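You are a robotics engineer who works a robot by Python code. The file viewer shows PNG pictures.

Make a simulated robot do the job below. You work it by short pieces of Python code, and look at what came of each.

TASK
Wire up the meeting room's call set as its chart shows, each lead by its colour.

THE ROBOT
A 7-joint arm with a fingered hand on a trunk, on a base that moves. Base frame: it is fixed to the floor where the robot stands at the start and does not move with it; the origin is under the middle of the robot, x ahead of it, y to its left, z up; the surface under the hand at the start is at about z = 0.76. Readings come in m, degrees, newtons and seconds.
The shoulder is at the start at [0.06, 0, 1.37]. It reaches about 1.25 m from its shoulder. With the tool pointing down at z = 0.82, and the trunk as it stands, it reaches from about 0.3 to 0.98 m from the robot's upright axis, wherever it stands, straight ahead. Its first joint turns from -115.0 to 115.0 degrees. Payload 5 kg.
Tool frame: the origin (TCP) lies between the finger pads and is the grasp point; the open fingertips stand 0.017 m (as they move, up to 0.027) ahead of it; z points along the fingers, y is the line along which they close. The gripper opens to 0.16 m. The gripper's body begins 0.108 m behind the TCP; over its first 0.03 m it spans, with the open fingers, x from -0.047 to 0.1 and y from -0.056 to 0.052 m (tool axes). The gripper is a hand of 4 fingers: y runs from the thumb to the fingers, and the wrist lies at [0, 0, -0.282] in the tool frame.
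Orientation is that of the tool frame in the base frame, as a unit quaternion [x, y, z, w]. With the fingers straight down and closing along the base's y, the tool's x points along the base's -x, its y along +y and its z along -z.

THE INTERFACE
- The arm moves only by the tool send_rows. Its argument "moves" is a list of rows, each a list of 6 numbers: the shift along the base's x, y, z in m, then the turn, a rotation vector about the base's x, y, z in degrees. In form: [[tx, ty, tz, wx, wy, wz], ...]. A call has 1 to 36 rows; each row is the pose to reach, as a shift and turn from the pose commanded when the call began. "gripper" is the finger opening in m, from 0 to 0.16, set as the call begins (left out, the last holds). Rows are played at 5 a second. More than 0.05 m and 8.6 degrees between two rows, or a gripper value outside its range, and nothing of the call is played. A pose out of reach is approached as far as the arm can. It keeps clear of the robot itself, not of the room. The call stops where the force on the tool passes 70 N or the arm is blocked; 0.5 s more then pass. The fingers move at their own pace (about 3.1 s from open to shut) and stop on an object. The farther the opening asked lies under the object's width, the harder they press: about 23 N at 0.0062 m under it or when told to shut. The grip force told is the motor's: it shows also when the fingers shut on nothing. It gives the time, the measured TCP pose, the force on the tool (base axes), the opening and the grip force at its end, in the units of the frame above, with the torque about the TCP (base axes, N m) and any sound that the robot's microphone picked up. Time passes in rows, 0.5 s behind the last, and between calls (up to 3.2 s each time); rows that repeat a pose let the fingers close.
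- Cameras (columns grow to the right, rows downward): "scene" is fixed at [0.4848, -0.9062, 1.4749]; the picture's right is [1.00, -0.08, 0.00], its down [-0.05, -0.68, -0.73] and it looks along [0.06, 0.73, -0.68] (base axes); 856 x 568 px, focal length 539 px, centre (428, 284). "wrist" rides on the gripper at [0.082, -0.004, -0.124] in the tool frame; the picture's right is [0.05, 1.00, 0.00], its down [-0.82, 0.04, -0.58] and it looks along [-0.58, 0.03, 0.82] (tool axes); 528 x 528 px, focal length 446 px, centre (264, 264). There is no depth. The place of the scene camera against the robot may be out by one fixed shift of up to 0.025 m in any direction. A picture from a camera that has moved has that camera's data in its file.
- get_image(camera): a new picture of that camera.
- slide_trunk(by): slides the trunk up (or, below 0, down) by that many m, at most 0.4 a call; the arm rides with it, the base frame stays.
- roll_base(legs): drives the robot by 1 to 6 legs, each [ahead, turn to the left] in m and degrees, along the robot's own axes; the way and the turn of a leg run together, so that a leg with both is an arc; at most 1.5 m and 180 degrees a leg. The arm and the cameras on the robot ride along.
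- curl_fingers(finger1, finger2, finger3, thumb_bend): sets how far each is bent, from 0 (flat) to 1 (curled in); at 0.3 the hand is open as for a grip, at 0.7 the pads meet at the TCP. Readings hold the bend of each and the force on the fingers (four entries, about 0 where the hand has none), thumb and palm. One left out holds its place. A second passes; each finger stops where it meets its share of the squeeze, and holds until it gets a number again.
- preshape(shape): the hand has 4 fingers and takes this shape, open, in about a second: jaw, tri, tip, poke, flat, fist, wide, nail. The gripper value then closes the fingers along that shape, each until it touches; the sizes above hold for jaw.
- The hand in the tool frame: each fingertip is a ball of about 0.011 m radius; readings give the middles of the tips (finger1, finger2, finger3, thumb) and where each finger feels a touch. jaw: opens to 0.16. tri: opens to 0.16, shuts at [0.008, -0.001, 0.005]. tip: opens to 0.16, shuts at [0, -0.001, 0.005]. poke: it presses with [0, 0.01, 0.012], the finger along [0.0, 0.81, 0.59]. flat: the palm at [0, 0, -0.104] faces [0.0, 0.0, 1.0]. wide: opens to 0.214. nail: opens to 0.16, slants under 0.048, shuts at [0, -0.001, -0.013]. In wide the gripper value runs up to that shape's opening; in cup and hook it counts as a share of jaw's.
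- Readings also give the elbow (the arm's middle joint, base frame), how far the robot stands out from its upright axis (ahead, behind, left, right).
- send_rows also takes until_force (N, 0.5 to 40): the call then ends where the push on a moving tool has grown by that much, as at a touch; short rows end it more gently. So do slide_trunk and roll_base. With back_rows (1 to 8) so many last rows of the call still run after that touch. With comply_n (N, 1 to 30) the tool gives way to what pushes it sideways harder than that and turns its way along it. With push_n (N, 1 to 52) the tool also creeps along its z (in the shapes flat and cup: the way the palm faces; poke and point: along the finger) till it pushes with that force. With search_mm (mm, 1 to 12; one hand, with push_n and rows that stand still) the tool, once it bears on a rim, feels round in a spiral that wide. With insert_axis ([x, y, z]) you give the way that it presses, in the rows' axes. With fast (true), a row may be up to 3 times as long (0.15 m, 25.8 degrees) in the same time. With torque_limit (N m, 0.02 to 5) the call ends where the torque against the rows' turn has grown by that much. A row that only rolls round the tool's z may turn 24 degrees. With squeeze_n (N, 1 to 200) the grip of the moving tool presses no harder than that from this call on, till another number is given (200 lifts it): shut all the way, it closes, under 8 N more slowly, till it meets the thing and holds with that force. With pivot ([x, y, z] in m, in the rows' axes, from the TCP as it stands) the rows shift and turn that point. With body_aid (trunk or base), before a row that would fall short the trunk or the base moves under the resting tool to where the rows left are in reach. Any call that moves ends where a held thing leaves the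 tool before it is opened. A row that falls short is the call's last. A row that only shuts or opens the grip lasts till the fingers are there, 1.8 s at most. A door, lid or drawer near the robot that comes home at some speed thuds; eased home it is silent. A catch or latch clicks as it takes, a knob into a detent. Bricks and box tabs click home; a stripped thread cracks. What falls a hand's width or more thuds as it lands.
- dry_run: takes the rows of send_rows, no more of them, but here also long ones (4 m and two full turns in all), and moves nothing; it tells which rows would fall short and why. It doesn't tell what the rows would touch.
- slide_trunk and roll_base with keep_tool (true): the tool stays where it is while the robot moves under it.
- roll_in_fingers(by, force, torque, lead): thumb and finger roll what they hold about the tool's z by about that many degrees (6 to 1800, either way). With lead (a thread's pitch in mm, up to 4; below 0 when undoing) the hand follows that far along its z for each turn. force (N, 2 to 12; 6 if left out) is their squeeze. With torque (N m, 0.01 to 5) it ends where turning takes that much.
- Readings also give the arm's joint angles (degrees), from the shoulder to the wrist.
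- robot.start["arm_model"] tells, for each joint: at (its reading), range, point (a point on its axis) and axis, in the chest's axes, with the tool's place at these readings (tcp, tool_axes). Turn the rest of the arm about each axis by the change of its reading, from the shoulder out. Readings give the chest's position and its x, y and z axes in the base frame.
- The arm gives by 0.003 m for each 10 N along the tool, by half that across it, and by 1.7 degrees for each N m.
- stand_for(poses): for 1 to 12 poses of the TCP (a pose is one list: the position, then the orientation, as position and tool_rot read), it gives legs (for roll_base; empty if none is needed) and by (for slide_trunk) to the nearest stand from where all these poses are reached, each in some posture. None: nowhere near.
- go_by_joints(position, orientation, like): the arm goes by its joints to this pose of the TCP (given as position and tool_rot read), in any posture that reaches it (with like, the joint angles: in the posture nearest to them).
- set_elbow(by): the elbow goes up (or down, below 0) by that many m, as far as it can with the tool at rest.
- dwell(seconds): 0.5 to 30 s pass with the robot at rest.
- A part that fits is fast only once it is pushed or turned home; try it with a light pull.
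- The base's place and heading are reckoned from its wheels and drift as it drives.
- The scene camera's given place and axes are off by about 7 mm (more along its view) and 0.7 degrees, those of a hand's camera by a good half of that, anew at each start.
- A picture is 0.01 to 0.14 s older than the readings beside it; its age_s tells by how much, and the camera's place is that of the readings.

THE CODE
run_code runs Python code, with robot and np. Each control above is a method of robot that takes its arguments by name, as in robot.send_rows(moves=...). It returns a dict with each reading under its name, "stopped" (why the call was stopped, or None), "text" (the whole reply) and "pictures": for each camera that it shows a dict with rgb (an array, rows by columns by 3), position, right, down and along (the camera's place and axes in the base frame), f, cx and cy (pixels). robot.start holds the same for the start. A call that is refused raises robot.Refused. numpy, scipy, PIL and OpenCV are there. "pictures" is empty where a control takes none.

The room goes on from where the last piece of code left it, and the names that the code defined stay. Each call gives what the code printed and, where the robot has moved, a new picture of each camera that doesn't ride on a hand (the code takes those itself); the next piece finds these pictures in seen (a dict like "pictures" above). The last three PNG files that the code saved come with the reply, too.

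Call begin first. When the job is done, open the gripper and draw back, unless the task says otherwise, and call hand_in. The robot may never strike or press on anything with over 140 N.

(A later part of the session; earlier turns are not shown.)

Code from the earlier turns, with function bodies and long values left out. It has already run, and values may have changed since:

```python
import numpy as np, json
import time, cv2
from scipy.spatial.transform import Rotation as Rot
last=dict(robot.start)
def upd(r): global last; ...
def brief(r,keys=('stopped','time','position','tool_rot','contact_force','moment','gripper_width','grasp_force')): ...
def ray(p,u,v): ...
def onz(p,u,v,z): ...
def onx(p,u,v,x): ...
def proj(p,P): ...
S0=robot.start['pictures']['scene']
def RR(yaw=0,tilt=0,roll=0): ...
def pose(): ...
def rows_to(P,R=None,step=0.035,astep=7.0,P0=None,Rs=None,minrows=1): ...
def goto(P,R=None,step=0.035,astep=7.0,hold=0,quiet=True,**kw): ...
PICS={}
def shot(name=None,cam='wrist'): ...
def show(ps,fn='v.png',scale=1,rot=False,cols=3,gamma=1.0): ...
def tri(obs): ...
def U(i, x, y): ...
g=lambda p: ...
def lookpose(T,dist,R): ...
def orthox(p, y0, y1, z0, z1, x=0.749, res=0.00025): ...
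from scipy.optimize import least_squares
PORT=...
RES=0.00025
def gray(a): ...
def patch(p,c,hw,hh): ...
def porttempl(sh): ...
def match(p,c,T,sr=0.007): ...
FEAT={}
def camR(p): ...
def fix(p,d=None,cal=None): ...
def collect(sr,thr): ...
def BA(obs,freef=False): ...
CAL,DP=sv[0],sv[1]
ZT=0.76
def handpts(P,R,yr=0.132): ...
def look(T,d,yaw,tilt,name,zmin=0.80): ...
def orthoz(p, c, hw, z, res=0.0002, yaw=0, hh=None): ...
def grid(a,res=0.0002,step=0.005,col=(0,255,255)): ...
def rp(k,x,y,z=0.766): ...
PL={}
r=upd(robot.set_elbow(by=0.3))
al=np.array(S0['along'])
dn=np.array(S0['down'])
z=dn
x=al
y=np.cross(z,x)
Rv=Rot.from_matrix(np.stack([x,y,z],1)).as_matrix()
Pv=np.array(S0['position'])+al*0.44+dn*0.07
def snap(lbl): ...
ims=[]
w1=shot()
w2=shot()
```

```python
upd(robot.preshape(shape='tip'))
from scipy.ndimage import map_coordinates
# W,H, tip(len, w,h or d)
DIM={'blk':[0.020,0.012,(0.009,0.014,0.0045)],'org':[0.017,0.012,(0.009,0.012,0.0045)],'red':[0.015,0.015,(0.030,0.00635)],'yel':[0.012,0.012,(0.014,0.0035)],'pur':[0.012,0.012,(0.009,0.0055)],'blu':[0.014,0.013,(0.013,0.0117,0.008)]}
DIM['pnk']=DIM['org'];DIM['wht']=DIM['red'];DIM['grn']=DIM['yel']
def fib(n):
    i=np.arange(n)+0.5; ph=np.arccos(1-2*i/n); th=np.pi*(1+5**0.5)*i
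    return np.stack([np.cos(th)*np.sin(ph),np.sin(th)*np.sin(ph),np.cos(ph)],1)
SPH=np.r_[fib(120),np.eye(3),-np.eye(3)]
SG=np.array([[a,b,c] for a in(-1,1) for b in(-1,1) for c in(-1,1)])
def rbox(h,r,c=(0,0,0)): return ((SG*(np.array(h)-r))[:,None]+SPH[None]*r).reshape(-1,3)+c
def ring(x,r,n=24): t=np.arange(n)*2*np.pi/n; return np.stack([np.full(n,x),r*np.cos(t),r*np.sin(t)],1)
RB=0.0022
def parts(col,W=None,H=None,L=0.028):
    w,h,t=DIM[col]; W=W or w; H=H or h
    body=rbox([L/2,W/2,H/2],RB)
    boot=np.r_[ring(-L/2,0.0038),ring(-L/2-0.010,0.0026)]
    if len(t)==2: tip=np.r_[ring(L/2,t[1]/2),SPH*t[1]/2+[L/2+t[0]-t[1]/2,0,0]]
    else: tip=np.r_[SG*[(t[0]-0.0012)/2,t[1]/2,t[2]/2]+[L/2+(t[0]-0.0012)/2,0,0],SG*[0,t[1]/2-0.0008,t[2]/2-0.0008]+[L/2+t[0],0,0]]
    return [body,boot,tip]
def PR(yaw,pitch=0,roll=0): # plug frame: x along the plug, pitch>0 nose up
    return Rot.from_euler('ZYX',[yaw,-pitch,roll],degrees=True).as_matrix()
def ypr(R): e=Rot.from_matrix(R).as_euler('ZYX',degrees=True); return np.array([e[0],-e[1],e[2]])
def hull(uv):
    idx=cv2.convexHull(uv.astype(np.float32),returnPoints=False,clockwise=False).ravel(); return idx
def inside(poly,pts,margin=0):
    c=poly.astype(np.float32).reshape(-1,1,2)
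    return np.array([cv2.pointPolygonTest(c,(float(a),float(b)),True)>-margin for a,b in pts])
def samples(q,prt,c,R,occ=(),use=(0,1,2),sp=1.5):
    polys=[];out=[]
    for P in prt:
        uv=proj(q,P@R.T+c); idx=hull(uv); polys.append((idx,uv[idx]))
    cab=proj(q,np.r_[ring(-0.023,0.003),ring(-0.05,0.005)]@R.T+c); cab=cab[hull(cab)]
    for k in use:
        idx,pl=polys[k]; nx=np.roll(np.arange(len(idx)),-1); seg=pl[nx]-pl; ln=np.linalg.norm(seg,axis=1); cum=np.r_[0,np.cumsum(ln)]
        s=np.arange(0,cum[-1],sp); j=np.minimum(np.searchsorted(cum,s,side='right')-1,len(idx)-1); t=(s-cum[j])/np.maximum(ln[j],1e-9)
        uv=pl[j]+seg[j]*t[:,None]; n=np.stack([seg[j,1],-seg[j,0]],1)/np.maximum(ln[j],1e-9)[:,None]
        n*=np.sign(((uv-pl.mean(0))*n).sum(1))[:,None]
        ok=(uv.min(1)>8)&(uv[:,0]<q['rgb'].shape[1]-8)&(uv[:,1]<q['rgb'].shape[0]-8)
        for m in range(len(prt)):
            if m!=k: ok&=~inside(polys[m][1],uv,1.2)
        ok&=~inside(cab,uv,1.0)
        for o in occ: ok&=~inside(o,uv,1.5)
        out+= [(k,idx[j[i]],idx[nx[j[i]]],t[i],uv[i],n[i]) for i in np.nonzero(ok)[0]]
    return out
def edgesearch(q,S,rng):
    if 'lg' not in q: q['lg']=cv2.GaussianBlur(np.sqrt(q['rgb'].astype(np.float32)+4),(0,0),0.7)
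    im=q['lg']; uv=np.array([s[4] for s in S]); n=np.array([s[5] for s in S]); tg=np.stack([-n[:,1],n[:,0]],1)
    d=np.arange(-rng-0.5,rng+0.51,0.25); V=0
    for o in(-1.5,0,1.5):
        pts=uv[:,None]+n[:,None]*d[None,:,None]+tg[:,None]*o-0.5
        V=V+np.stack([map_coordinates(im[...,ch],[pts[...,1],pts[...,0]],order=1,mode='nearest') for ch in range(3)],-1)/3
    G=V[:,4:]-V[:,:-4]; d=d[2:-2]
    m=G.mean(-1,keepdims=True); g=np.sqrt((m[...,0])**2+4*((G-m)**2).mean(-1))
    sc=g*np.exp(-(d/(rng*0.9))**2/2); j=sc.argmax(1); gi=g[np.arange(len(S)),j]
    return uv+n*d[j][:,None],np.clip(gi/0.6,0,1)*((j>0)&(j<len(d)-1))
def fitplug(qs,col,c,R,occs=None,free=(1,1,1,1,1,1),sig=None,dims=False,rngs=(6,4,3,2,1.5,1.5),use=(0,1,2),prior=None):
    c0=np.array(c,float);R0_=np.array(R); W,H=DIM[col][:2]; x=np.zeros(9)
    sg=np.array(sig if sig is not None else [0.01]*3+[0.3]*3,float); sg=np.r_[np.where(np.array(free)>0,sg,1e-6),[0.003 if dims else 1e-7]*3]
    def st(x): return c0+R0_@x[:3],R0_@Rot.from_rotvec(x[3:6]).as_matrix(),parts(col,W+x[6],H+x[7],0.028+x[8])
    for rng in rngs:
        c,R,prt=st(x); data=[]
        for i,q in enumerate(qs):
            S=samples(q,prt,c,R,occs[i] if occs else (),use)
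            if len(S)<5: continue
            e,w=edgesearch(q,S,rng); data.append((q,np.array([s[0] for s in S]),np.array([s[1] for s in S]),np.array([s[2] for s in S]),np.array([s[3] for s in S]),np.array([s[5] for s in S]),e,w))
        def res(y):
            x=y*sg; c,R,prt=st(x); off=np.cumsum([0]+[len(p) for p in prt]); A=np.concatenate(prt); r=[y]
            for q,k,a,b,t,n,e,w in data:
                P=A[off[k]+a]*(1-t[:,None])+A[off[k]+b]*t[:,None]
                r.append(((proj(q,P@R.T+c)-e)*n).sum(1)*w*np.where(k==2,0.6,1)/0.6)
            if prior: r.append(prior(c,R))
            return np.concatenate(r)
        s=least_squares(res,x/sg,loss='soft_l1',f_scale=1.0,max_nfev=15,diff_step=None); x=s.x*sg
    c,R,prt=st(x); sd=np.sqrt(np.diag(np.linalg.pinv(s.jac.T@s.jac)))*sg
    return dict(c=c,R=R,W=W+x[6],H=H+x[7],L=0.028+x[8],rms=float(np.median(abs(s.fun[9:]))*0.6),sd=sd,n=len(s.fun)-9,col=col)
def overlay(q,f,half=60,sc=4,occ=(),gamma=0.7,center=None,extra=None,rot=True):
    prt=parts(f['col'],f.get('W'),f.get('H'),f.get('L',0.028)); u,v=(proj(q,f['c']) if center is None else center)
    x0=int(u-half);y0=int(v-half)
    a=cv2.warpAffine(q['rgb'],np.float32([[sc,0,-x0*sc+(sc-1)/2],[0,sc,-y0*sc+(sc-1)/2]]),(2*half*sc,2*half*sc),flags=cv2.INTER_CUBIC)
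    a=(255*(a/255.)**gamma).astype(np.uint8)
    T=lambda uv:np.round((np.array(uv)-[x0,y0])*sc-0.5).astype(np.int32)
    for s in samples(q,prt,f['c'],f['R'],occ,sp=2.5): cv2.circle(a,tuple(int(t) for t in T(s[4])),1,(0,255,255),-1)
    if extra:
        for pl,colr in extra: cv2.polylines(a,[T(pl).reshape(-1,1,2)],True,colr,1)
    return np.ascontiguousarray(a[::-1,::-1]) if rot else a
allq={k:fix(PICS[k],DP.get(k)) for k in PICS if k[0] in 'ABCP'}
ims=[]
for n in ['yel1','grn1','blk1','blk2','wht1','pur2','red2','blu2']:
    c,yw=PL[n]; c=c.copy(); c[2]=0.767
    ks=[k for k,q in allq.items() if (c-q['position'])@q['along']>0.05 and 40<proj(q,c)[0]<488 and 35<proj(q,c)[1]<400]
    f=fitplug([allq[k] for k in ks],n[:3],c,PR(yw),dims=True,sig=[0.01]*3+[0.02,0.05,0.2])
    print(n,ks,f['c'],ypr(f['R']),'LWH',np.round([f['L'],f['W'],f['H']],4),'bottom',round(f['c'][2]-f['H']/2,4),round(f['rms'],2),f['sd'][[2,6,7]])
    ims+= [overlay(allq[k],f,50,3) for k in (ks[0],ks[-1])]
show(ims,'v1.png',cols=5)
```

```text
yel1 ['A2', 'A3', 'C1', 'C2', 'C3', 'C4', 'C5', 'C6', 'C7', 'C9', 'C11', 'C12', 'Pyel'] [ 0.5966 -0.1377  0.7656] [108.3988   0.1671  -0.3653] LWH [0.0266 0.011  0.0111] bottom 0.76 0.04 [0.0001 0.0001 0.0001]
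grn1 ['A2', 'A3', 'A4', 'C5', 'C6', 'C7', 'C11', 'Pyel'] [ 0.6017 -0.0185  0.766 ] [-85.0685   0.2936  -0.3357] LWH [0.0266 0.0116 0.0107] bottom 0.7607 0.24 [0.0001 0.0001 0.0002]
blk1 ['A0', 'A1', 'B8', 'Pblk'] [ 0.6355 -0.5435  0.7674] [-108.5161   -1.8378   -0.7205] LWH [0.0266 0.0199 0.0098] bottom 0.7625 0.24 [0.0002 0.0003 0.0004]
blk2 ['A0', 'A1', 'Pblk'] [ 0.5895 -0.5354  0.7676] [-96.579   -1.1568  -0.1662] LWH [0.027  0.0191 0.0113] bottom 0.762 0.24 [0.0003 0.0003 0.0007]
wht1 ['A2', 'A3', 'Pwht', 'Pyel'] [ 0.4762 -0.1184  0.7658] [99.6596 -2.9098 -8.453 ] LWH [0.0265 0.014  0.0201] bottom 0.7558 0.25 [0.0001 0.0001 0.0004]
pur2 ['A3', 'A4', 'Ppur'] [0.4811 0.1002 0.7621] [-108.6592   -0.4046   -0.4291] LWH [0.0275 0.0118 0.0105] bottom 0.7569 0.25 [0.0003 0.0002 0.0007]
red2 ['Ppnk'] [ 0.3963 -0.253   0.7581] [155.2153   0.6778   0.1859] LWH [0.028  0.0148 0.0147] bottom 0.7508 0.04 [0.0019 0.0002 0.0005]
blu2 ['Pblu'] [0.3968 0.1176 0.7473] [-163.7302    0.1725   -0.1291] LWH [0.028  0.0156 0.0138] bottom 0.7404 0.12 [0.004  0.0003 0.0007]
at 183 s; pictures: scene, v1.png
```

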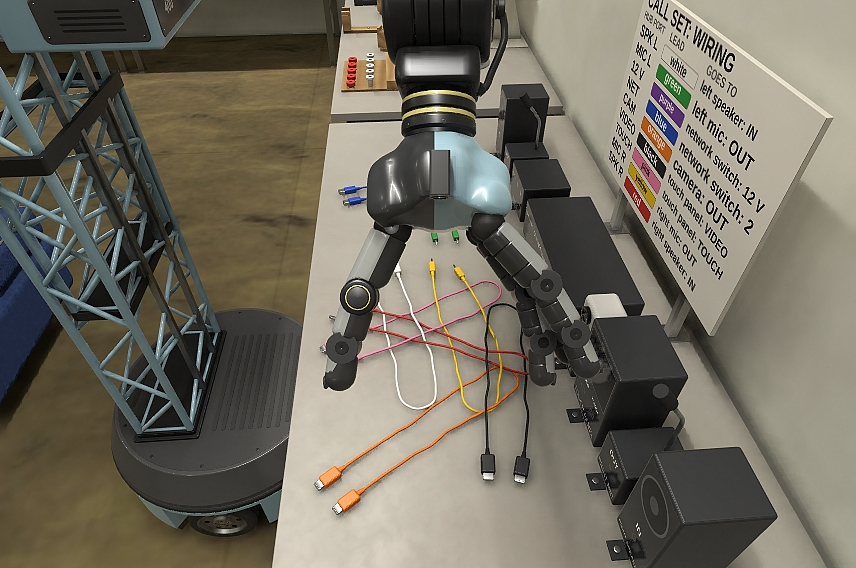

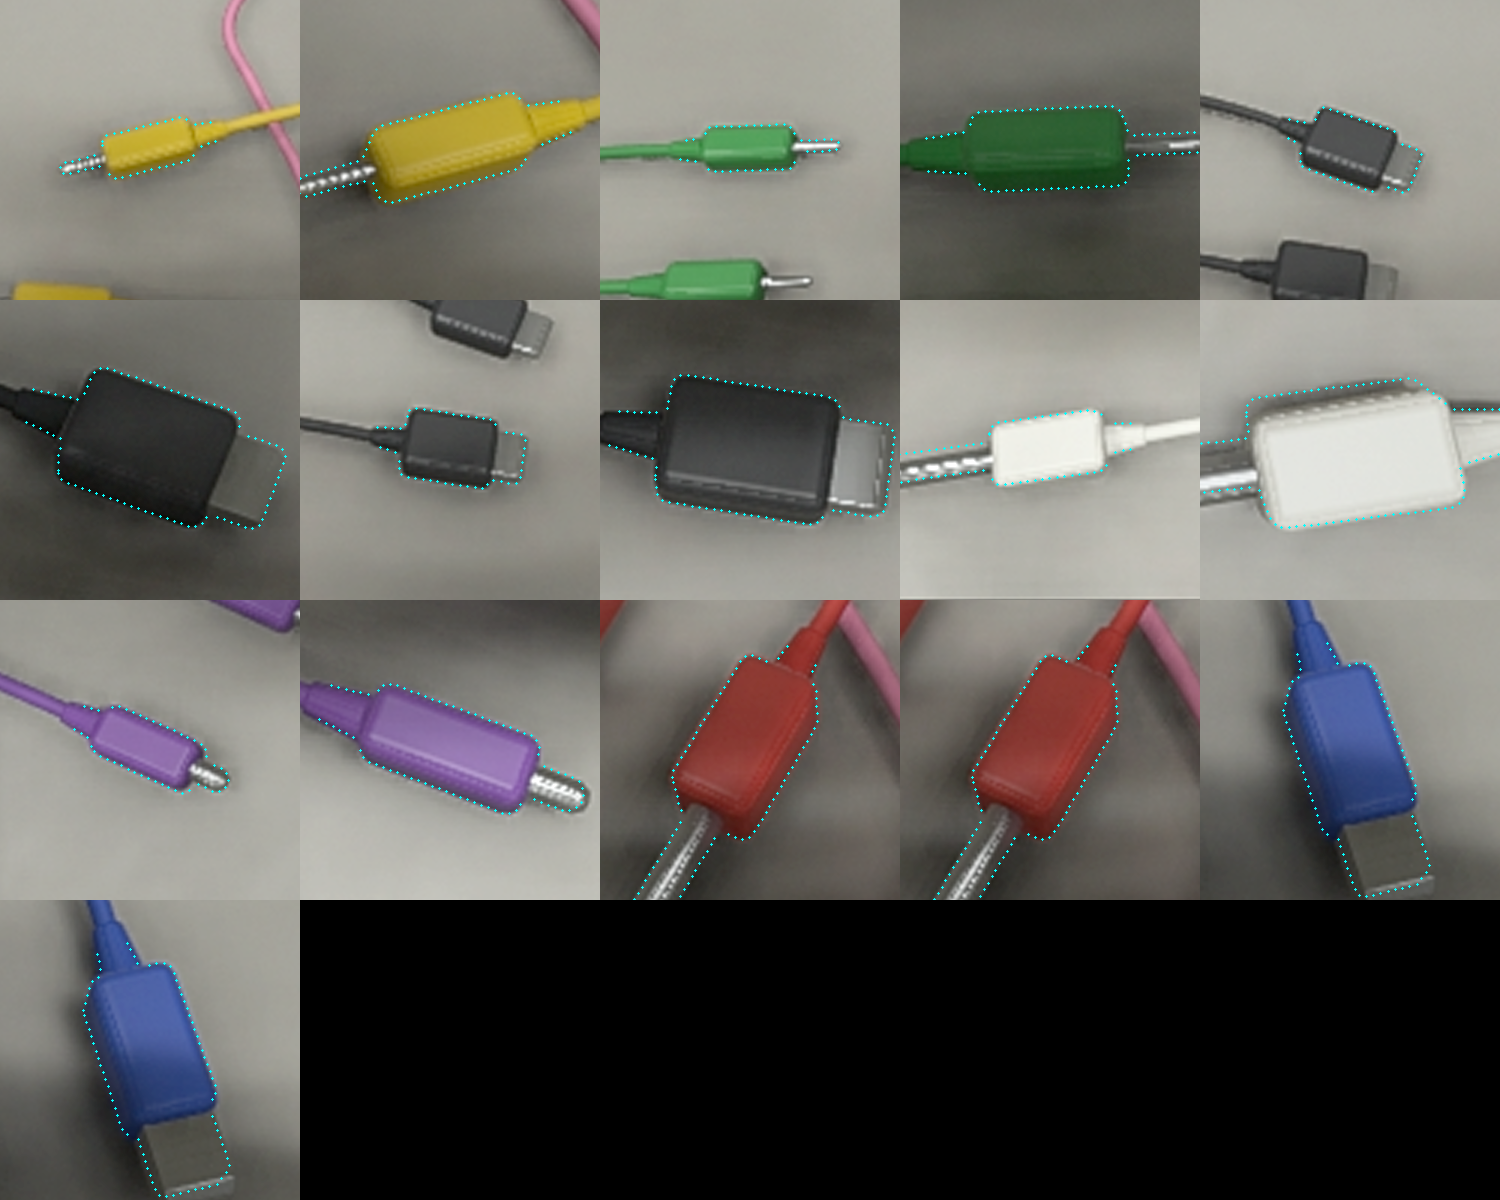

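```python
DIM['yel'][:2]=[0.011,0.011]; DIM['pur'][:2]=[0.011,0.011]; DIM['red'][:2]=[0.014,0.014]; DIM['blk'][:2]=[0.0195,0.0105]; DIM['org'][:2]=[0.016,0.0105]; DIM['blu'][:2]=[0.014,0.0125]
LB=0.0268
_parts=parts
def parts(col,W=None,H=None,L=None): return _parts(col,W,H,L if (L and abs(L-0.028)>1e-5) else LB)
goto([0.50,-0.3,1.0],RR(-85,10))
upd(robot.send_rows(moves=[[0]*6]*12,gripper=0.04))
r=upd(robot.set_elbow(by=0.2)); print(r['elbow'],r['joint angles'])
goto([0.556,0.0,0.85],RR(-85.4,32),hold=0,quiet=False)
for i in range(4):
    r=upd(robot.dwell(seconds=0.5)); print(r['position'],np.round(Rot.from_matrix(pose()[1]@RR(-85.4,32).T).as_rotvec(degrees=True),2))
print(r['text'])
q=fix(shot()); show([q],'v1.png',rot=True,scale=1.5,gamma=0.8)
```

```text
[0.4178, -0.1091, 1.712] [14.9, 43.5, -17.3, 126.0, -154.2, -7.3, 122.2]
goto None pos [0.5564 0.0009 0.8515] err 0.0018 0.23 F [-0.3, -0.5, 0.1]
[0.5565, 0.0002, 0.8504] [-0.01 -0.33  0.13]
[0.5565, 0.0002, 0.8504] [-0.11 -0.28  0.03]
[0.5565, 0.0002, 0.8504] [-0.11 -0.28  0.03]
[0.5565, 0.0002, 0.8504] [-0.11 -0.28  0.03]
time: 197.3
position: [0.5565, 0.0002, 0.8504]
tool_rot: [0.652, 0.706, -0.186, 0.205]
contact_force: [0.6, -0.1, 0.7]
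mean force: [0.47, -0.06, -0.05]
moment: [0.0, 0.02, 0.0]
gripper_width: 0.0402
grasp_force: 0.0
shape: tip
bend: [0.01, 0.6, 0.02, 0.6]
finger forces: [0.0, 0.0, 0.1, 0.0, 0.0, 0.0]
fingertips: [[0.0306, 0.1249, -0.0153], [0.0008, 0.0297, 0.0062], [-0.0304, 0.1232, -0.0127], [0.0, -0.0335, 0.0038]]
joint angles: [-59.1, 82.8, -45.0, 115.9, -112.4, -21.4, 147.9]
elbow: [0.3435, 0.4145, 1.4178]
trunk travel left (down, up): [-0.736, 0.254]
robot x, y, heading: [-0.0046, -0.0027, -0.0]
stands out: [0.696, 0.31, 0.51, 0.35]
chest position: [0.0008, 0.001, 1.3811]
chest axes: [[1.0, 0.0, -0.0001], [0.0, 1.0, -0.0003], [0.0001, 0.0003, 1.0]]
at 197 s; pictures: scene, v1.png
```

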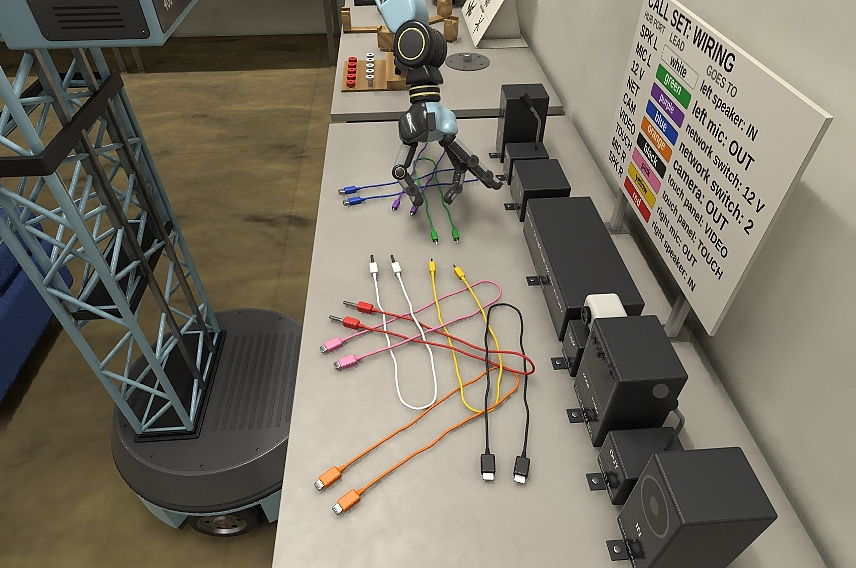

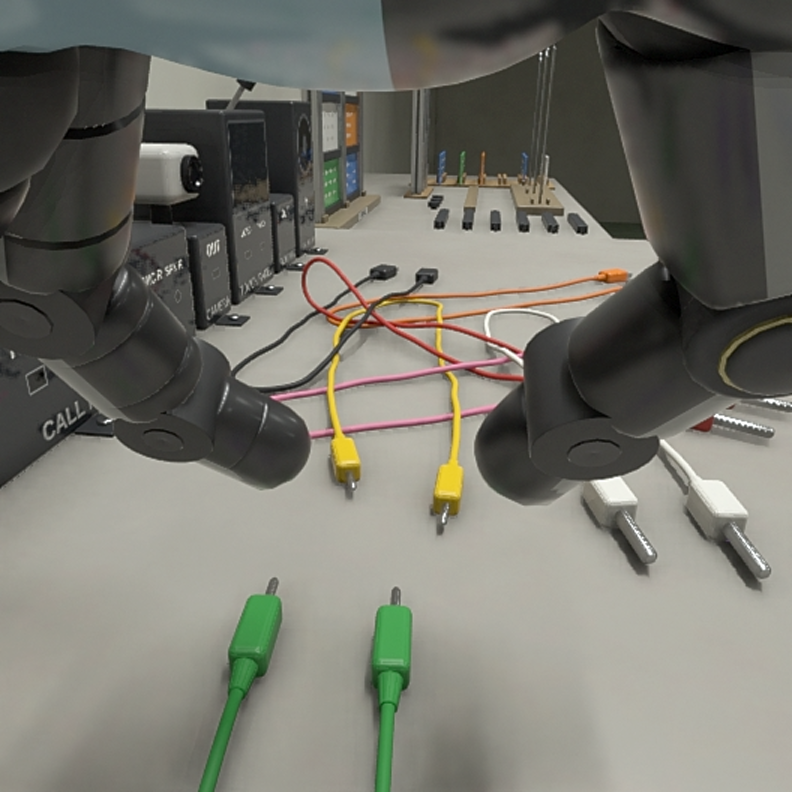

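```python
PC=np.array([0,-0.0003,0.005])
def J(rows): return [[float(a) for a in x] for x in rows]
def est():
    q=fix(shot()); return q
def fine(P,R,tol=0.0007,n=3,step=0.03,astep=6,**kw):
    r=goto(P,R,step=step,astep=astep,hold=3,**kw)
    if r['stopped']: return est()
    for i in range(n):
        q=est(); d=np.array(P)-q['Pt']; w=Rot.from_matrix(R@q['Rt'].T).as_rotvec(degrees=True)
        if np.linalg.norm(d)<tol and np.linalg.norm(w)<0.3: return q
        if np.linalg.norm(d)>0.02 or np.linalg.norm(w)>5: print('fine: far off',d,w); return q
        r=upd(robot.send_rows(moves=J([np.r_[d,w]]*4)))
        if r['stopped']: print(r['stopped']); break
    return est()
def fingerocc(q,tips=None,grow=0.0008):
    tips=np.array(tips if tips is not None else q.get('tips',last['fingertips'])); out=[]
    for t,r,dv in [(tips[1],0.011,np.array([0,0.72,-0.69])),(tips[3],0.013,np.array([0,-0.55,-0.83]))]:
        P=np.r_[SPH*(r+grow)+t,SPH*(r+0.002)+t+dv*0.026,SPH*(r+0.002)+t+dv*0.045]
        uv=proj(q,P@q['Rt'].T+q['Pt']); out.append(uv[hull(uv)])
    return out
def ontable(qs,col,c,yaw,occs=None,**kw):
    c=np.array([c[0],c[1],ZT+DIM[col][1]/2])
    f=fitplug(qs,col,c,PR(yaw),occs,sig=[0.005,0.005,0.0004,0.01,0.01,0.15],**kw)
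    print(col,f['c'],ypr(f['R']).round(1),'rms',round(f['rms'],2),f['n']); return f
def st(r=None):
    r=r or last
    print('t',r['time'],'stop',r['stopped'],'pos',r['position'],'F',r.get('mean force',r['contact_force']),'M',r['moment'],'w',r['gripper_width'],'gf',r['grasp_force'],'ff',r['finger forces'],'tips',r['fingertips'][1],r['fingertips'][3],[ (k,v) for k,v in r.items() if any(s in k for s in('sound','heard','touch','felt','sank','search'))])
q=est()
f=ontable([q,allq['Pyel']],'grn',*PL['grn2'])
yw=ypr(f['R'])[0]; R=RR(yw,32); G=f['c']+PR(yw)@[-0.005,0,0]; G[2]=ZT+0.013
upd(robot.send_rows(moves=[[0]*6]*3,gripper=0.021))
q1=fine(G+[0,0,0.012]-R@PC,R)
f=ontable([q1],'grn',f['c'],yw,[fingerocc(q1)])
print('pinch rel plug',f['R'].T@(q1['Pt']+q1['Rt']@PC-f['c']))
r=upd(robot.send_rows(moves=J([[0,0,-0.002*i,0,0,0] for i in range(1,9)]),until_force=2.5)); print(r['text'])
q2=est(); print('pinch rel plug',f['R'].T@(q2['Pt']+q2['Rt']@PC-f['c']))
print((np.array(last['fingertips'])@q2['Rt'].T+q2['Pt']))
show([overlay(q1,f,100,4,fingerocc(q1)),overlay(q2,f,100,4,fingerocc(q2))],'v1.png')
```

```text
grn [ 0.5572 -0.0194  0.7669] [-85.7  -0.5  -4.4] rms 0.23 252
grn [ 0.5575 -0.0176  0.7669] [-85.5  -0.6  -3.3] rms 0.24 101
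pinch rel plug [-0.0032 -0.0009  0.018 ]
time: 205.1
position: [0.5575, -0.0115, 0.7799]
tool_rot: [0.655, 0.703, -0.188, 0.203]
contact_force: [0.3, 0.4, 1.8]
moment: [0.0, 0.03, -0.01]
gripper_width: 0.021
grasp_force: 0.0
shape: tip
bend: [0.05, 0.65, 0.02, 0.65]
finger forces: [0.0, 0.0, 0.0, 0.0, 1.0, 0.0]
fingertips: [[0.0297, 0.1191, -0.0104], [0.0007, 0.0214, 0.0053], [-0.0301, 0.122, -0.013], [-0.0001, -0.0229, 0.0041]]
touch: [-, -, -, [0.0082, -0.0268, 0.0187]]
joint angles: [-55.7, 89.6, -41.2, 109.7, -109.5, -18.9, 148.6]
elbow: [0.3653, 0.3961, 1.3597]
joints allow a turn about the tool's z of: [30.0, -360.0]
trunk travel left (down, up): [-0.741, 0.249]
robot x, y, heading: [-0.0046, -0.0027, -0.0]
stands out: [0.696, 0.31, 0.494, 0.35]
chest position: [-0.0001, 0.0008, 1.3853]
chest axes: [[1.0, 0.0, -0.0001], [0.0, 1.0, -0.0003], [0.0001, 0.0003, 1.0]]
stopped in row 6: the force on the tool changed by as much as was asked; the commanded pose now lies on the row's line, as far along as the tool got
pinch rel plug [-0.003  -0.0008  0.0088]
[[ 0.6736  0.0272  0.7734]
 [ 0.5785 -0.0127  0.7752]
 [ 0.68   -0.0217  0.8073]
 [ 0.5343 -0.0159  0.7765]]
at 205 s; pictures: scene, v1.png
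```

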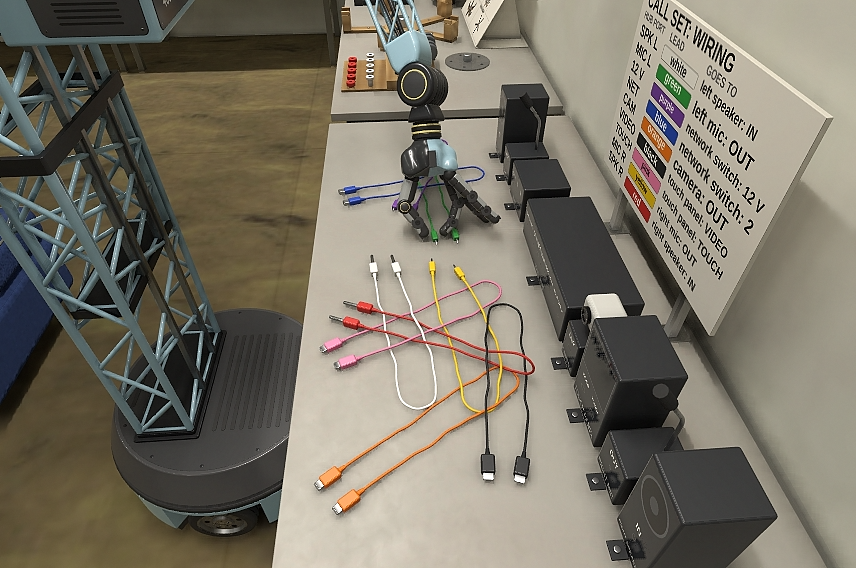

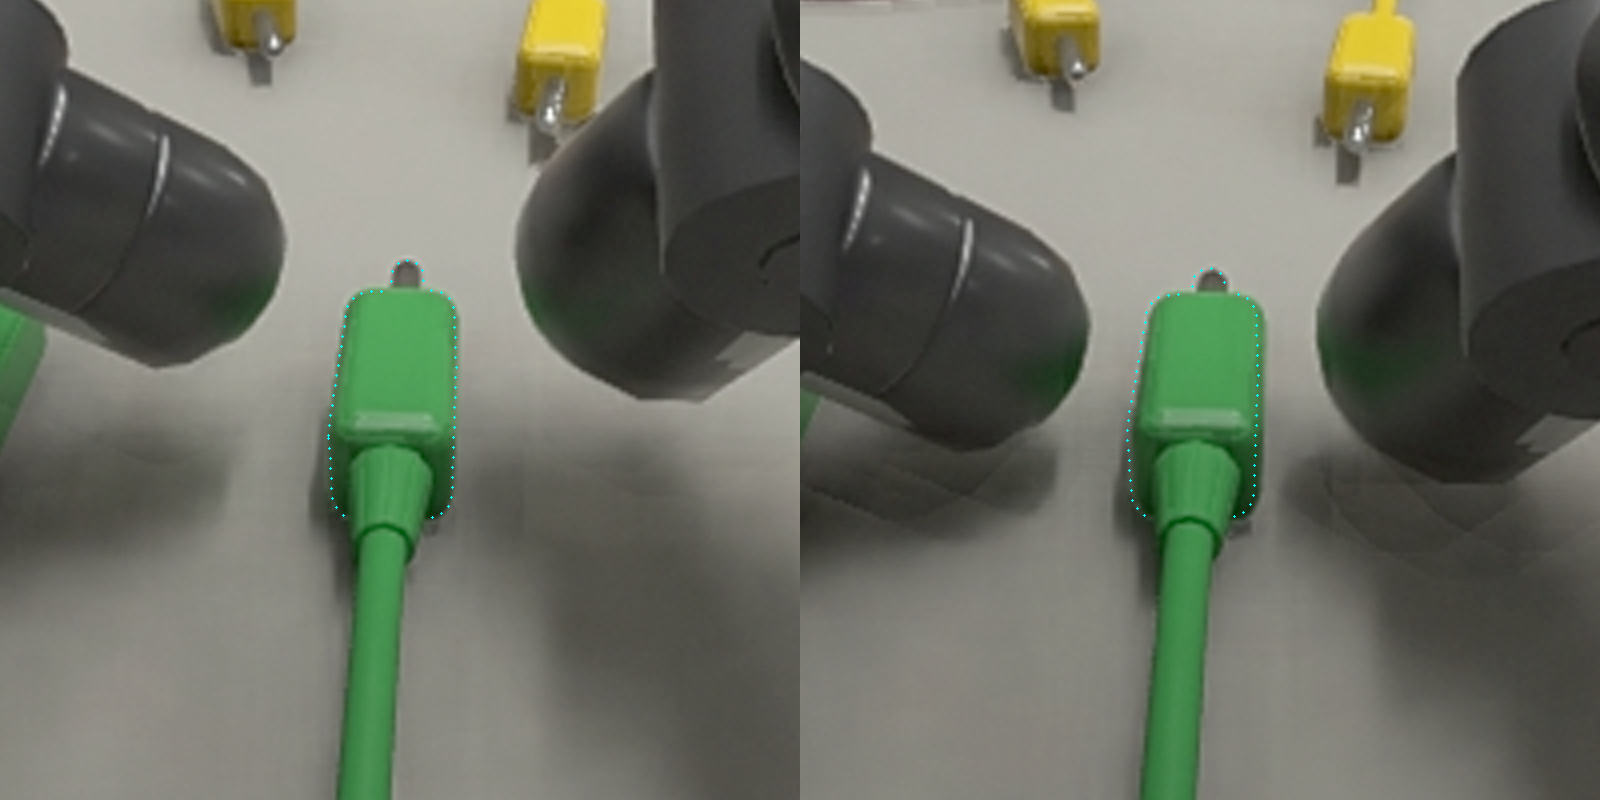

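```python
r=upd(robot.send_rows(moves=J([[0,0,-0.001*i,0,0,0] for i in range(1,5)]),until_force=4)); st(); print(r.get('touch'))
q2=est(); print((np.array(last['fingertips'])@q2['Rt'].T+q2['Pt']))
r=upd(robot.send_rows(moves=[[0]*6]*8,gripper=0.0,squeeze_n=6)); st()
q3=est(); print((np.array(last['fingertips'])@q3['Rt'].T+q3['Pt']))
show([overlay(q2,f,100,4,fingerocc(q2)),overlay(q3,f,100,4,fingerocc(q3))],'v1.png')
```

```text
t 206.3 stop stopped in row 4: the force on the tool changed by as much as was asked; the commanded pose now lies on the row's line, as far along as the tool got pos [0.5579, -0.0115, 0.7801] F [0.1, 0.4, 2.7] M [-0.01, 0.06, -0.01] w 0.0202 gf 0.2 ff [0.0, 0.1, 0.0, 0.0, 1.9, 0.0] tips [0.0007, 0.0214, 0.0053] [-0.0001, -0.0229, 0.0041] [('touch', [None, None, None, [0.0085, -0.0261, 0.0191]])]
[None, None, None, [0.0085, -0.0261, 0.0191]]
[[ 0.674   0.0272  0.7735]
 [ 0.5789 -0.0127  0.7754]
 [ 0.6804 -0.0217  0.8075]
 [ 0.5347 -0.0159  0.7768]]
t 209.2 stop None pos [0.5583, -0.0109, 0.7805] F [0.38, 0.17, 2.6] M [0.1, -0.41, 0.02] w 0.0063 gf 6.0 ff [3.4, 4.6, 0.1, 0.0, 4.4, 0.1] tips [-0.0003, 0.0125, 0.0067] [0.0002, -0.0159, 0.0044] [('touch', [[0.0348, 0.1096, 0.0036], [0.0023, 0.0052, 0.009], None, [0.0033, -0.0071, 0.0075]])]
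[[ 0.6666  0.0239  0.7683]
 [ 0.5714 -0.014   0.775 ]
 [ 0.661  -0.03    0.7949]
 [ 0.543  -0.0144  0.7764]]
at 209 s; pictures: scene, v1.png
```

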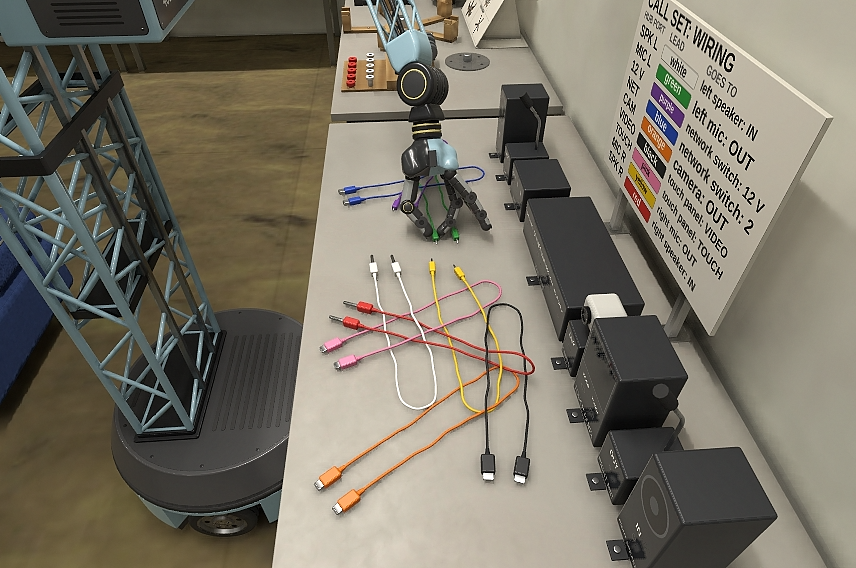

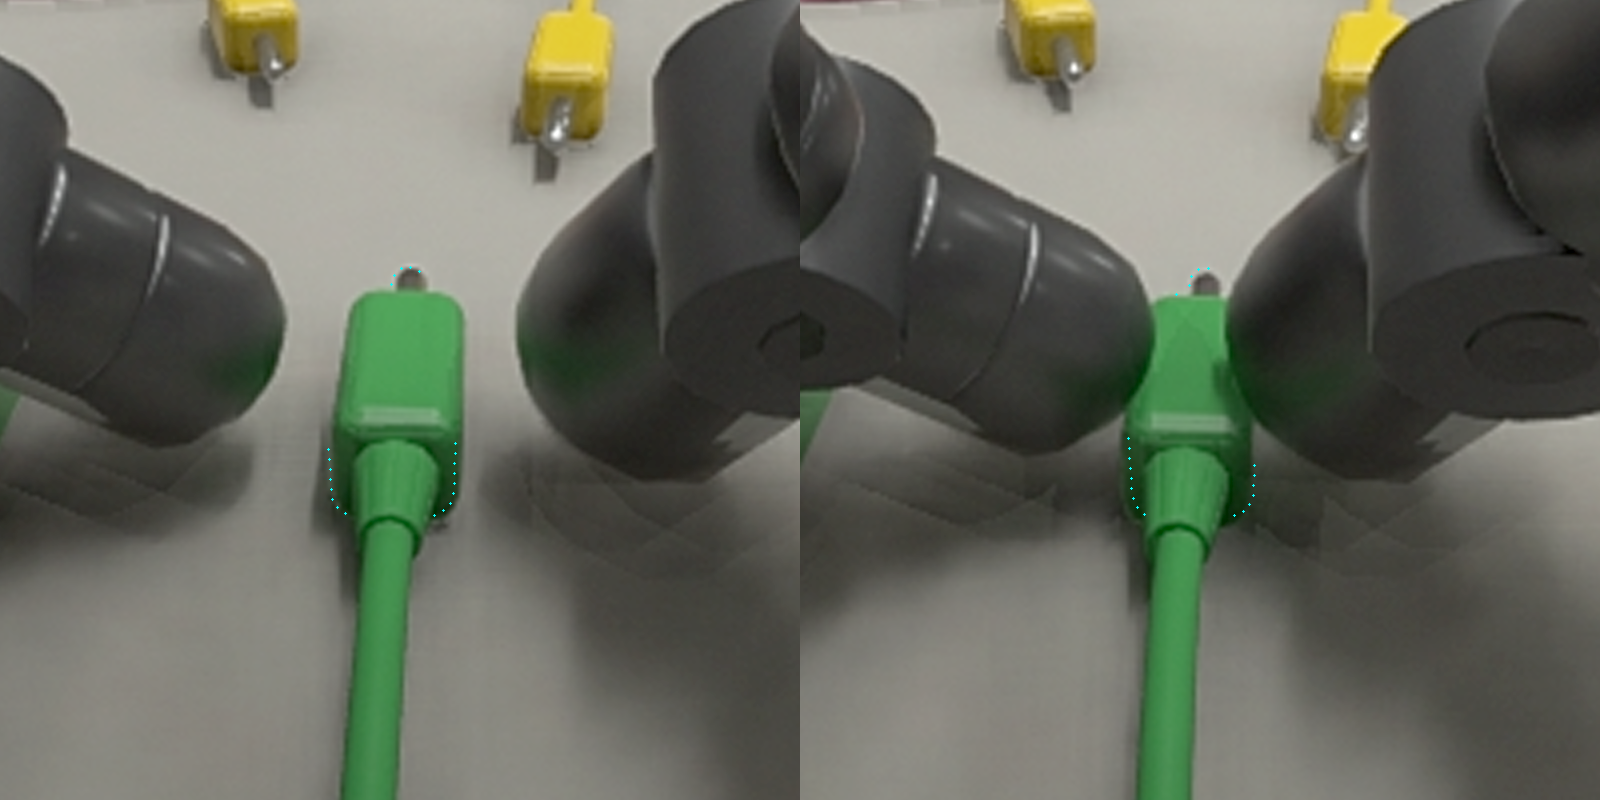

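```python
def st(r=None):
    r=r or last
    ex=[l for l in r['text'].split('\n') if not any(l.startswith(k) for k in('time','position','tool_rot','contact_force','mean force','moment','gripper_width','grasp_force','shape','bend','finger forces','fingertips','joint','elbow','trunk','robot x','stands','chest','at '))]
    print('t',r['time'],'pos',r['position'],'F',r.get('mean force',r['contact_force']),'w',r['gripper_width'],'gf',r['grasp_force'],'ff',r['finger forces'],'tips',r['fingertips'][1],r['fingertips'][3],'b',r['bend'],'|',' | '.join(e[:150] for e in ex))
r=upd(robot.send_rows(moves=J([[0,0,0.004*i,0,0,0] for i in range(1,7)]+[[0,0,0.024,0,0,0]]*3))); st()
q4=est()
r=upd(robot.dwell(seconds=5)); st()
q5=est()
cg=proj(q4,q4['Pt']+q4['Rt']@PC+[0,0,-0.008])
def crop(q,half=100,sc=4,center=None,gamma=0.7):
    u,v=center if center is not None else proj(q,q['Pt']+q['Rt']@PC+[0,0,-0.005]); x0=int(u-half);y0=int(v-half)
    a=cv2.warpAffine(q['rgb'],np.float32([[sc,0,-x0*sc+(sc-1)/2],[0,sc,-y0*sc+(sc-1)/2]]),(int(2*half*sc),int(2*half*sc)),flags=cv2.INTER_CUBIC)
    return np.ascontiguousarray((255*(a/255.)**gamma).astype(np.uint8)[::-1,::-1])
show([crop(q3,80,3,cg),crop(q4,80,3,cg),crop(q5,80,3,cg)],'v1.png')
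```

```text
t 211.2 pos [0.5574, -0.0119, 0.8029] F [-0.3, 0.18, -0.23] w 0.007 gf 2.8 ff [0.0, 2.7, 0.1, 0.1, 2.6, 0.0] tips [-0.0001, 0.0144, 0.0061] [-0.0006, -0.017, 0.0046] b [0.15, 0.69, 0.15, 0.68] | touch: [-, [0.0018, 0.0047, 0.0088], -, [0.0031, -0.007, 0.0084]]
t 216.2 pos [0.5573, -0.012, 0.8028] F [-0.04, 0.13, -0.24] w 0.007 gf 3.3 ff [0.2, 2.7, 0.0, 0.0, 2.5, 0.0] tips [-0.0001, 0.0144, 0.0061] [-0.0006, -0.017, 0.0046] b [0.15, 0.69, 0.15, 0.68] | touch: [-, [0.0013, 0.0058, 0.0092], -, [0.003, -0.0072, 0.0085]]
at 216 s; pictures: scene, v1.png
```

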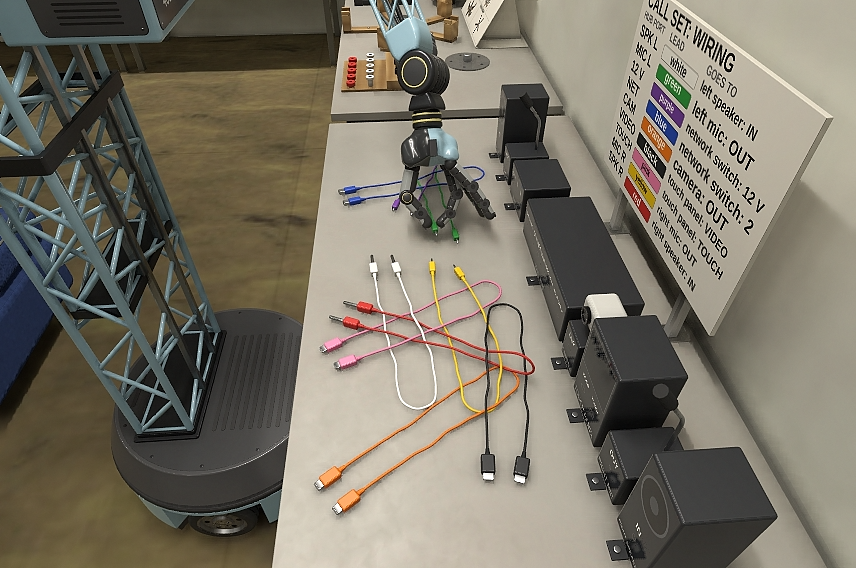

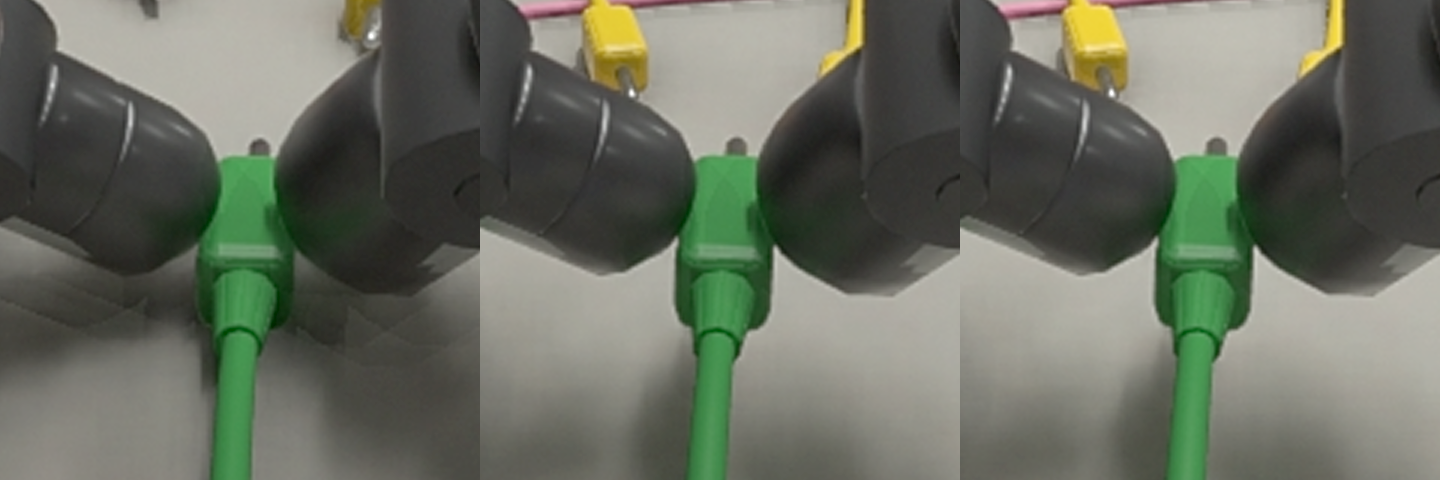

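```python
ims=[]
for sq in [10,16]:
    r=upd(robot.send_rows(moves=[[0]*6]*8,gripper=0.0,squeeze_n=sq)); st(); print(r['fingertips'])
    ims.append(crop(est(),80,3,cg))
r=upd(robot.curl_fingers(finger1=0,finger3=0)); st()
r=upd(robot.dwell(seconds=4)); st(); print(r['fingertips'])
ims.append(crop(est(),80,3,cg))
show(ims,'v1.png')
```

```text
t 217.9 pos [0.5573, -0.012, 0.8028] F [0.05, 0.11, -0.08] w 0.0069 gf 3.9 ff [0.1, 3.5, 0.1, 0.0, 3.4, 0.1] tips [-0.0002, 0.013, 0.0063] [-0.0003, -0.016, 0.0046] b [0.2, 0.69, 0.2, 0.68] | touch: [-, [0.0019, 0.0056, 0.009], -, [0.0025, -0.0075, 0.0071]]
[[0.0298, 0.1045, -0.0006], [-0.0002, 0.013, 0.0063], [-0.0297, 0.1035, 0.0004], [-0.0003, -0.016, 0.0046]]
t 219.6 pos [0.5573, -0.012, 0.8028] F [-0.13, 0.15, -0.35] w 0.0053 gf 6.9 ff [0.1, 5.5, 0.0, 0.1, 5.6, 0.0] tips [-0.0002, 0.013, 0.0063] [-0.0003, -0.016, 0.0046] b [0.27, 0.69, 0.27, 0.68] | touch: [-, [0.0018, 0.0057, 0.0093], -, [0.0018, -0.007, 0.0083]]
[[0.0304, 0.0948, 0.0053], [-0.0002, 0.013, 0.0063], [-0.0297, 0.0954, 0.0037], [-0.0003, -0.016, 0.0046]]
t 220.6 pos [0.5573, -0.012, 0.8028] F [-0.17, 0.18, -0.27] w 0.1216 gf 5.8 ff [0.0, 5.7, 0.0, 0.1, 6.0, 0.1] tips [0.0, 0.0125, 0.0057] [-0.0003, -0.016, 0.0046] b [0.09, 0.69, 0.08, 0.68] | touch: [-, [0.0016, 0.0057, 0.0086], -, [0.0021, -0.0072, 0.0088]]
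t 224.6 pos [0.5573, -0.012, 0.8028] F [-0.14, 0.16, -0.1] w 0.1255 gf 6.2 ff [0.0, 5.7, 0.0, 0.0, 6.0, 0.0] tips [0.0, 0.0125, 0.0057] [-0.0003, -0.016, 0.0046] b [0.05, 0.69, 0.05, 0.68] | touch: [-, [0.0024, 0.0056, 0.0091], -, [0.0027, -0.0061, 0.009]]
[[0.03, 0.1204, -0.0109], [0.0, 0.0125, 0.0057], [-0.0302, 0.1202, -0.011], [-0.0003, -0.016, 0.0046]]
at 225 s; pictures: scene, v1.png
```

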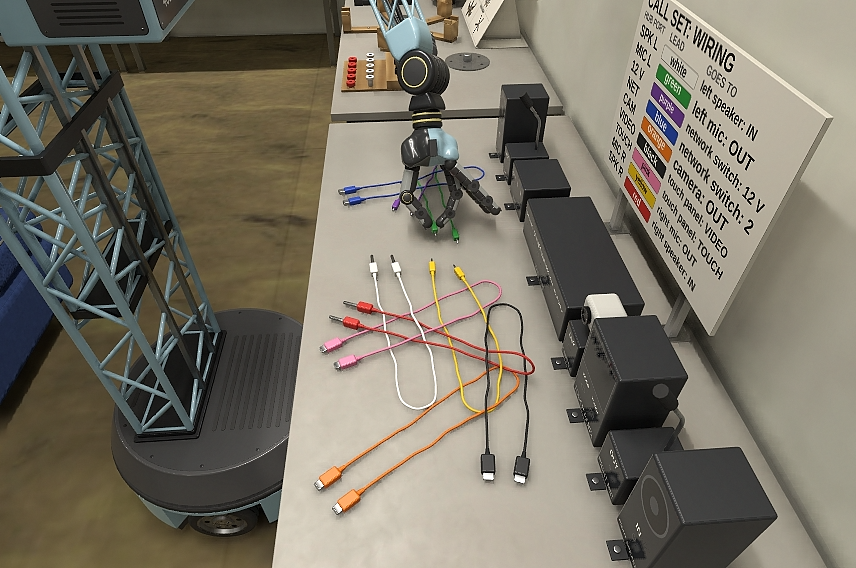

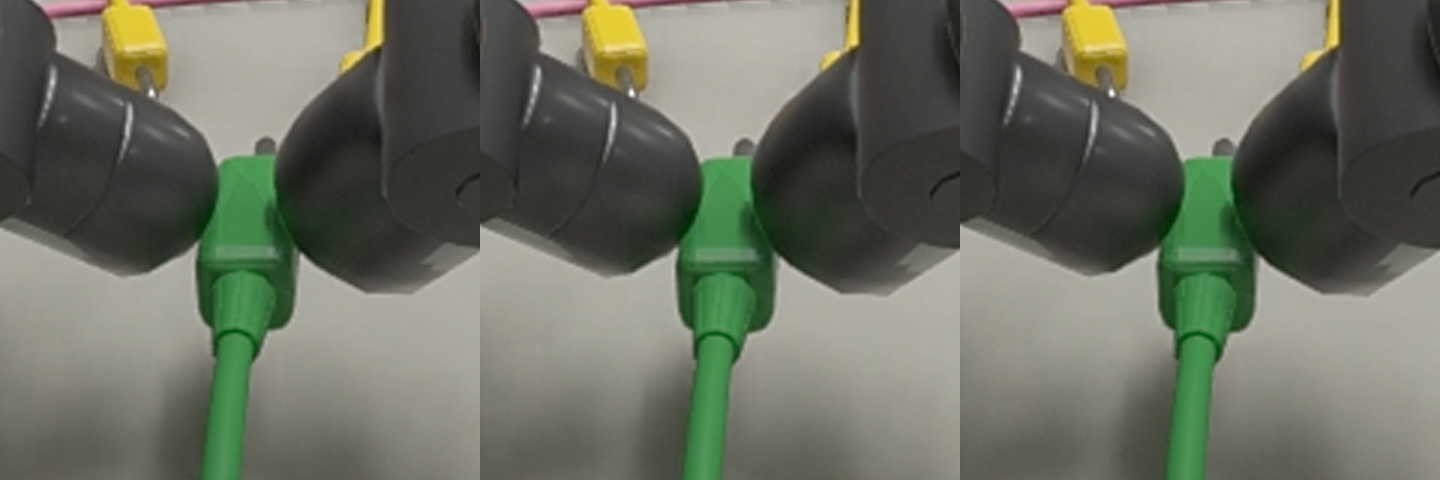

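```python
XF=0.746
def locate(q,sr=0.004,verbose=False,occ=()):
    """refine the camera pose against the device faces"""
    d=np.zeros(6); q0=q
    for it,s_ in enumerate([sr,0.0015]):
        ob=[]
        for n,F in FEAT.items():
            v=F['X']-q['position']
            if v[0]/np.linalg.norm(v)<0.6 or np.linalg.norm(v)>0.45: continue
            nh,nw=F['T'].shape[0]//2,F['T'].shape[1]//2
            uv=proj(q,F['X']+np.array([[0,a*nw*RES,b*nh*RES] for a in(-1,0,1) for b in(-1,1)]))
            if any(inside(o,uv).any() for o in occ): continue
            m=match(q,F['X'],F['T'],s_)
            if m and m[1]>(0.62 if F['port'] else 0.78): ob.append((n,m[0],m[1]))
        if len(ob)<1: 
            print('locate: no features'); return q0
        X=np.array([FEAT[o[0]]['X'] for o in ob]); U_=np.array([o[1] for o in ob])
        sg=np.array([0.0005]*3+[0.0012]*3)
        s=least_squares(lambda y:np.r_[y,((proj(fix(q0,y*sg),X)-U_)/0.3).ravel()],d/sg,loss='soft_l1'); d=s.x*sg
        q=fix(q0,d); q.pop('lg',None)
    if verbose: print('locate',[o[0] for o in ob],'d',np.round(d[:3]*1000,1),np.round(np.degrees(d[3:]),2),'res',np.round(abs(s.fun[6:]).max()*0.3,2))
    return q
def est():
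    p=shot(); p['tips']=last['fingertips']; return fix(p)
def to_tool(q,c,R): return q['Rt'].T@(c-q['Pt']),q['Rt'].T@R
def to_base(q,c,R): return q['Pt']+q['Rt']@c,q['Rt']@R
HOLD={}
def inhand(q,sig=(0.0012,0.001,0.001,0.03,0.08,0.08),rngs=(5,3,2,1.5,1.5),store=True,**kw):
    c,R=to_base(q,HOLD['c'],HOLD['R'])
    f=fitplug([q],HOLD['col'],c,R,[fingerocc(q)],sig=list(sig),rngs=rngs,**kw)
    if store: HOLD['c'],HOLD['R']=to_tool(q,f['c'],f['R'])
    f['tip']=f['c']+f['R'][:,0]*(LB/2+DIM[f['col']][2][0])
    print('inhand tip',f['tip'],'ypr',ypr(f['R']).round(1),'pinch in plug',np.round(1000*f['R'].T@(q['Pt']+q['Rt']@PC-f['c']),1),'rms',round(f['rms'],2),f['n'])
    return f
def toolfor(tip,Rp):
    """tool pose that puts the held plug's tip there with orientation Rp"""
    Rt=Rp@HOLD['R'].T; c=np.array(tip)-Rp[:,0]*(LB/2+DIM[HOLD['col']][2][0])
    return c-Rt@HOLD['c'],Rt
def portpoly(q,n,x=XF):
    sh=PORT[n][1]; X=FEAT[n]['X'].copy(); X[0]=x
    P=ring(0,sh[0]/2)+X if len(sh)==1 else X+np.array([[0,a*sh[0]/2,b*sh[1]/2] for a,b in((-1,-1),(1,-1),(1,1),(-1,1))])
    return proj(q,P)
c0=np.array([0.5575,-0.0176-0.0015,ZT+0.0055])
HOLD['col']='grn'; HOLD['c'],HOLD['R']=to_tool(q3,c0,PR(-85.5))
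q=est(); f=inhand(q); im0=overlay(q,f,80,4,fingerocc(q))
goto(pose()[0]+[0,0,0.04],None,step=0.02)
P,R=toolfor([XF-0.09,0.10,0.84],PR(-40)); goto(P,R,step=0.02,astep=5); st()
P,R=toolfor([XF-0.03,0.201,0.80],PR(0)); goto(P+[-0.01,0,0.02],R,step=0.02,astep=5); q=fine(P,R); st()
q=locate(q,verbose=True,occ=fingerocc(q)); f=inhand(q)
show([im0,overlay(q,f,80,4,fingerocc(q),extra=[(portpoly(q,'LM'),(255,0,0))]),q['rgb'][::-1,::-1]],'v1.png')
```

```text
inhand tip [ 0.5573 -0.0448  0.7898] ypr [-87.6   1.5  -3.6] pinch in plug [-2.5  0.9  9.8] rms 0.2 43
goto stopped in row 10: the held thing left the tool; the commanded pose is now the measured one pos [0.6261 0.107  0.8528] err 0.0156 6.13 F [-0.3, -0.9, -1.0]
t 228.1 pos [0.6261, 0.107, 0.8528] F [-0.3, -0.9, -1.0] w 0.1279 gf 0.2 ff [0.1, 0.0, 0.1, 0.1, 0.1, 0.0] tips [-0.0008, 0.0071, 0.0031] [0.0002, -0.0132, 0.0031] b [0.01, 0.72, 0.01, 0.69] | heard: thud | stopped in row 10: the held thing left the tool; the commanded pose is now the measured one
t 234.0 pos [0.683, 0.2012, 0.8128] F [-0.2, -0.11, -0.25] w 0.1279 gf 0.0 ff [0.0, 0.1, 0.0, 0.0, 0.0, 0.0] tips [-0.0008, 0.0071, 0.0031] [0.0002, -0.0132, 0.0031] b [0.01, 0.72, 0.01, 0.69] | 
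locate ['LS', 'l_LM', 'n_LS', 'n_LS2'] d [0.4 0.2 0.4] [-0.01 -0.01 -0.  ] res 0.12
inhand tip [0.7159 0.2023 0.7988] ypr [ 3.3 -0.2  1.3] pinch in plug [-2.4  1.3 10.1] rms 0.28 30
at 234 s; pictures: scene, v1.png
```

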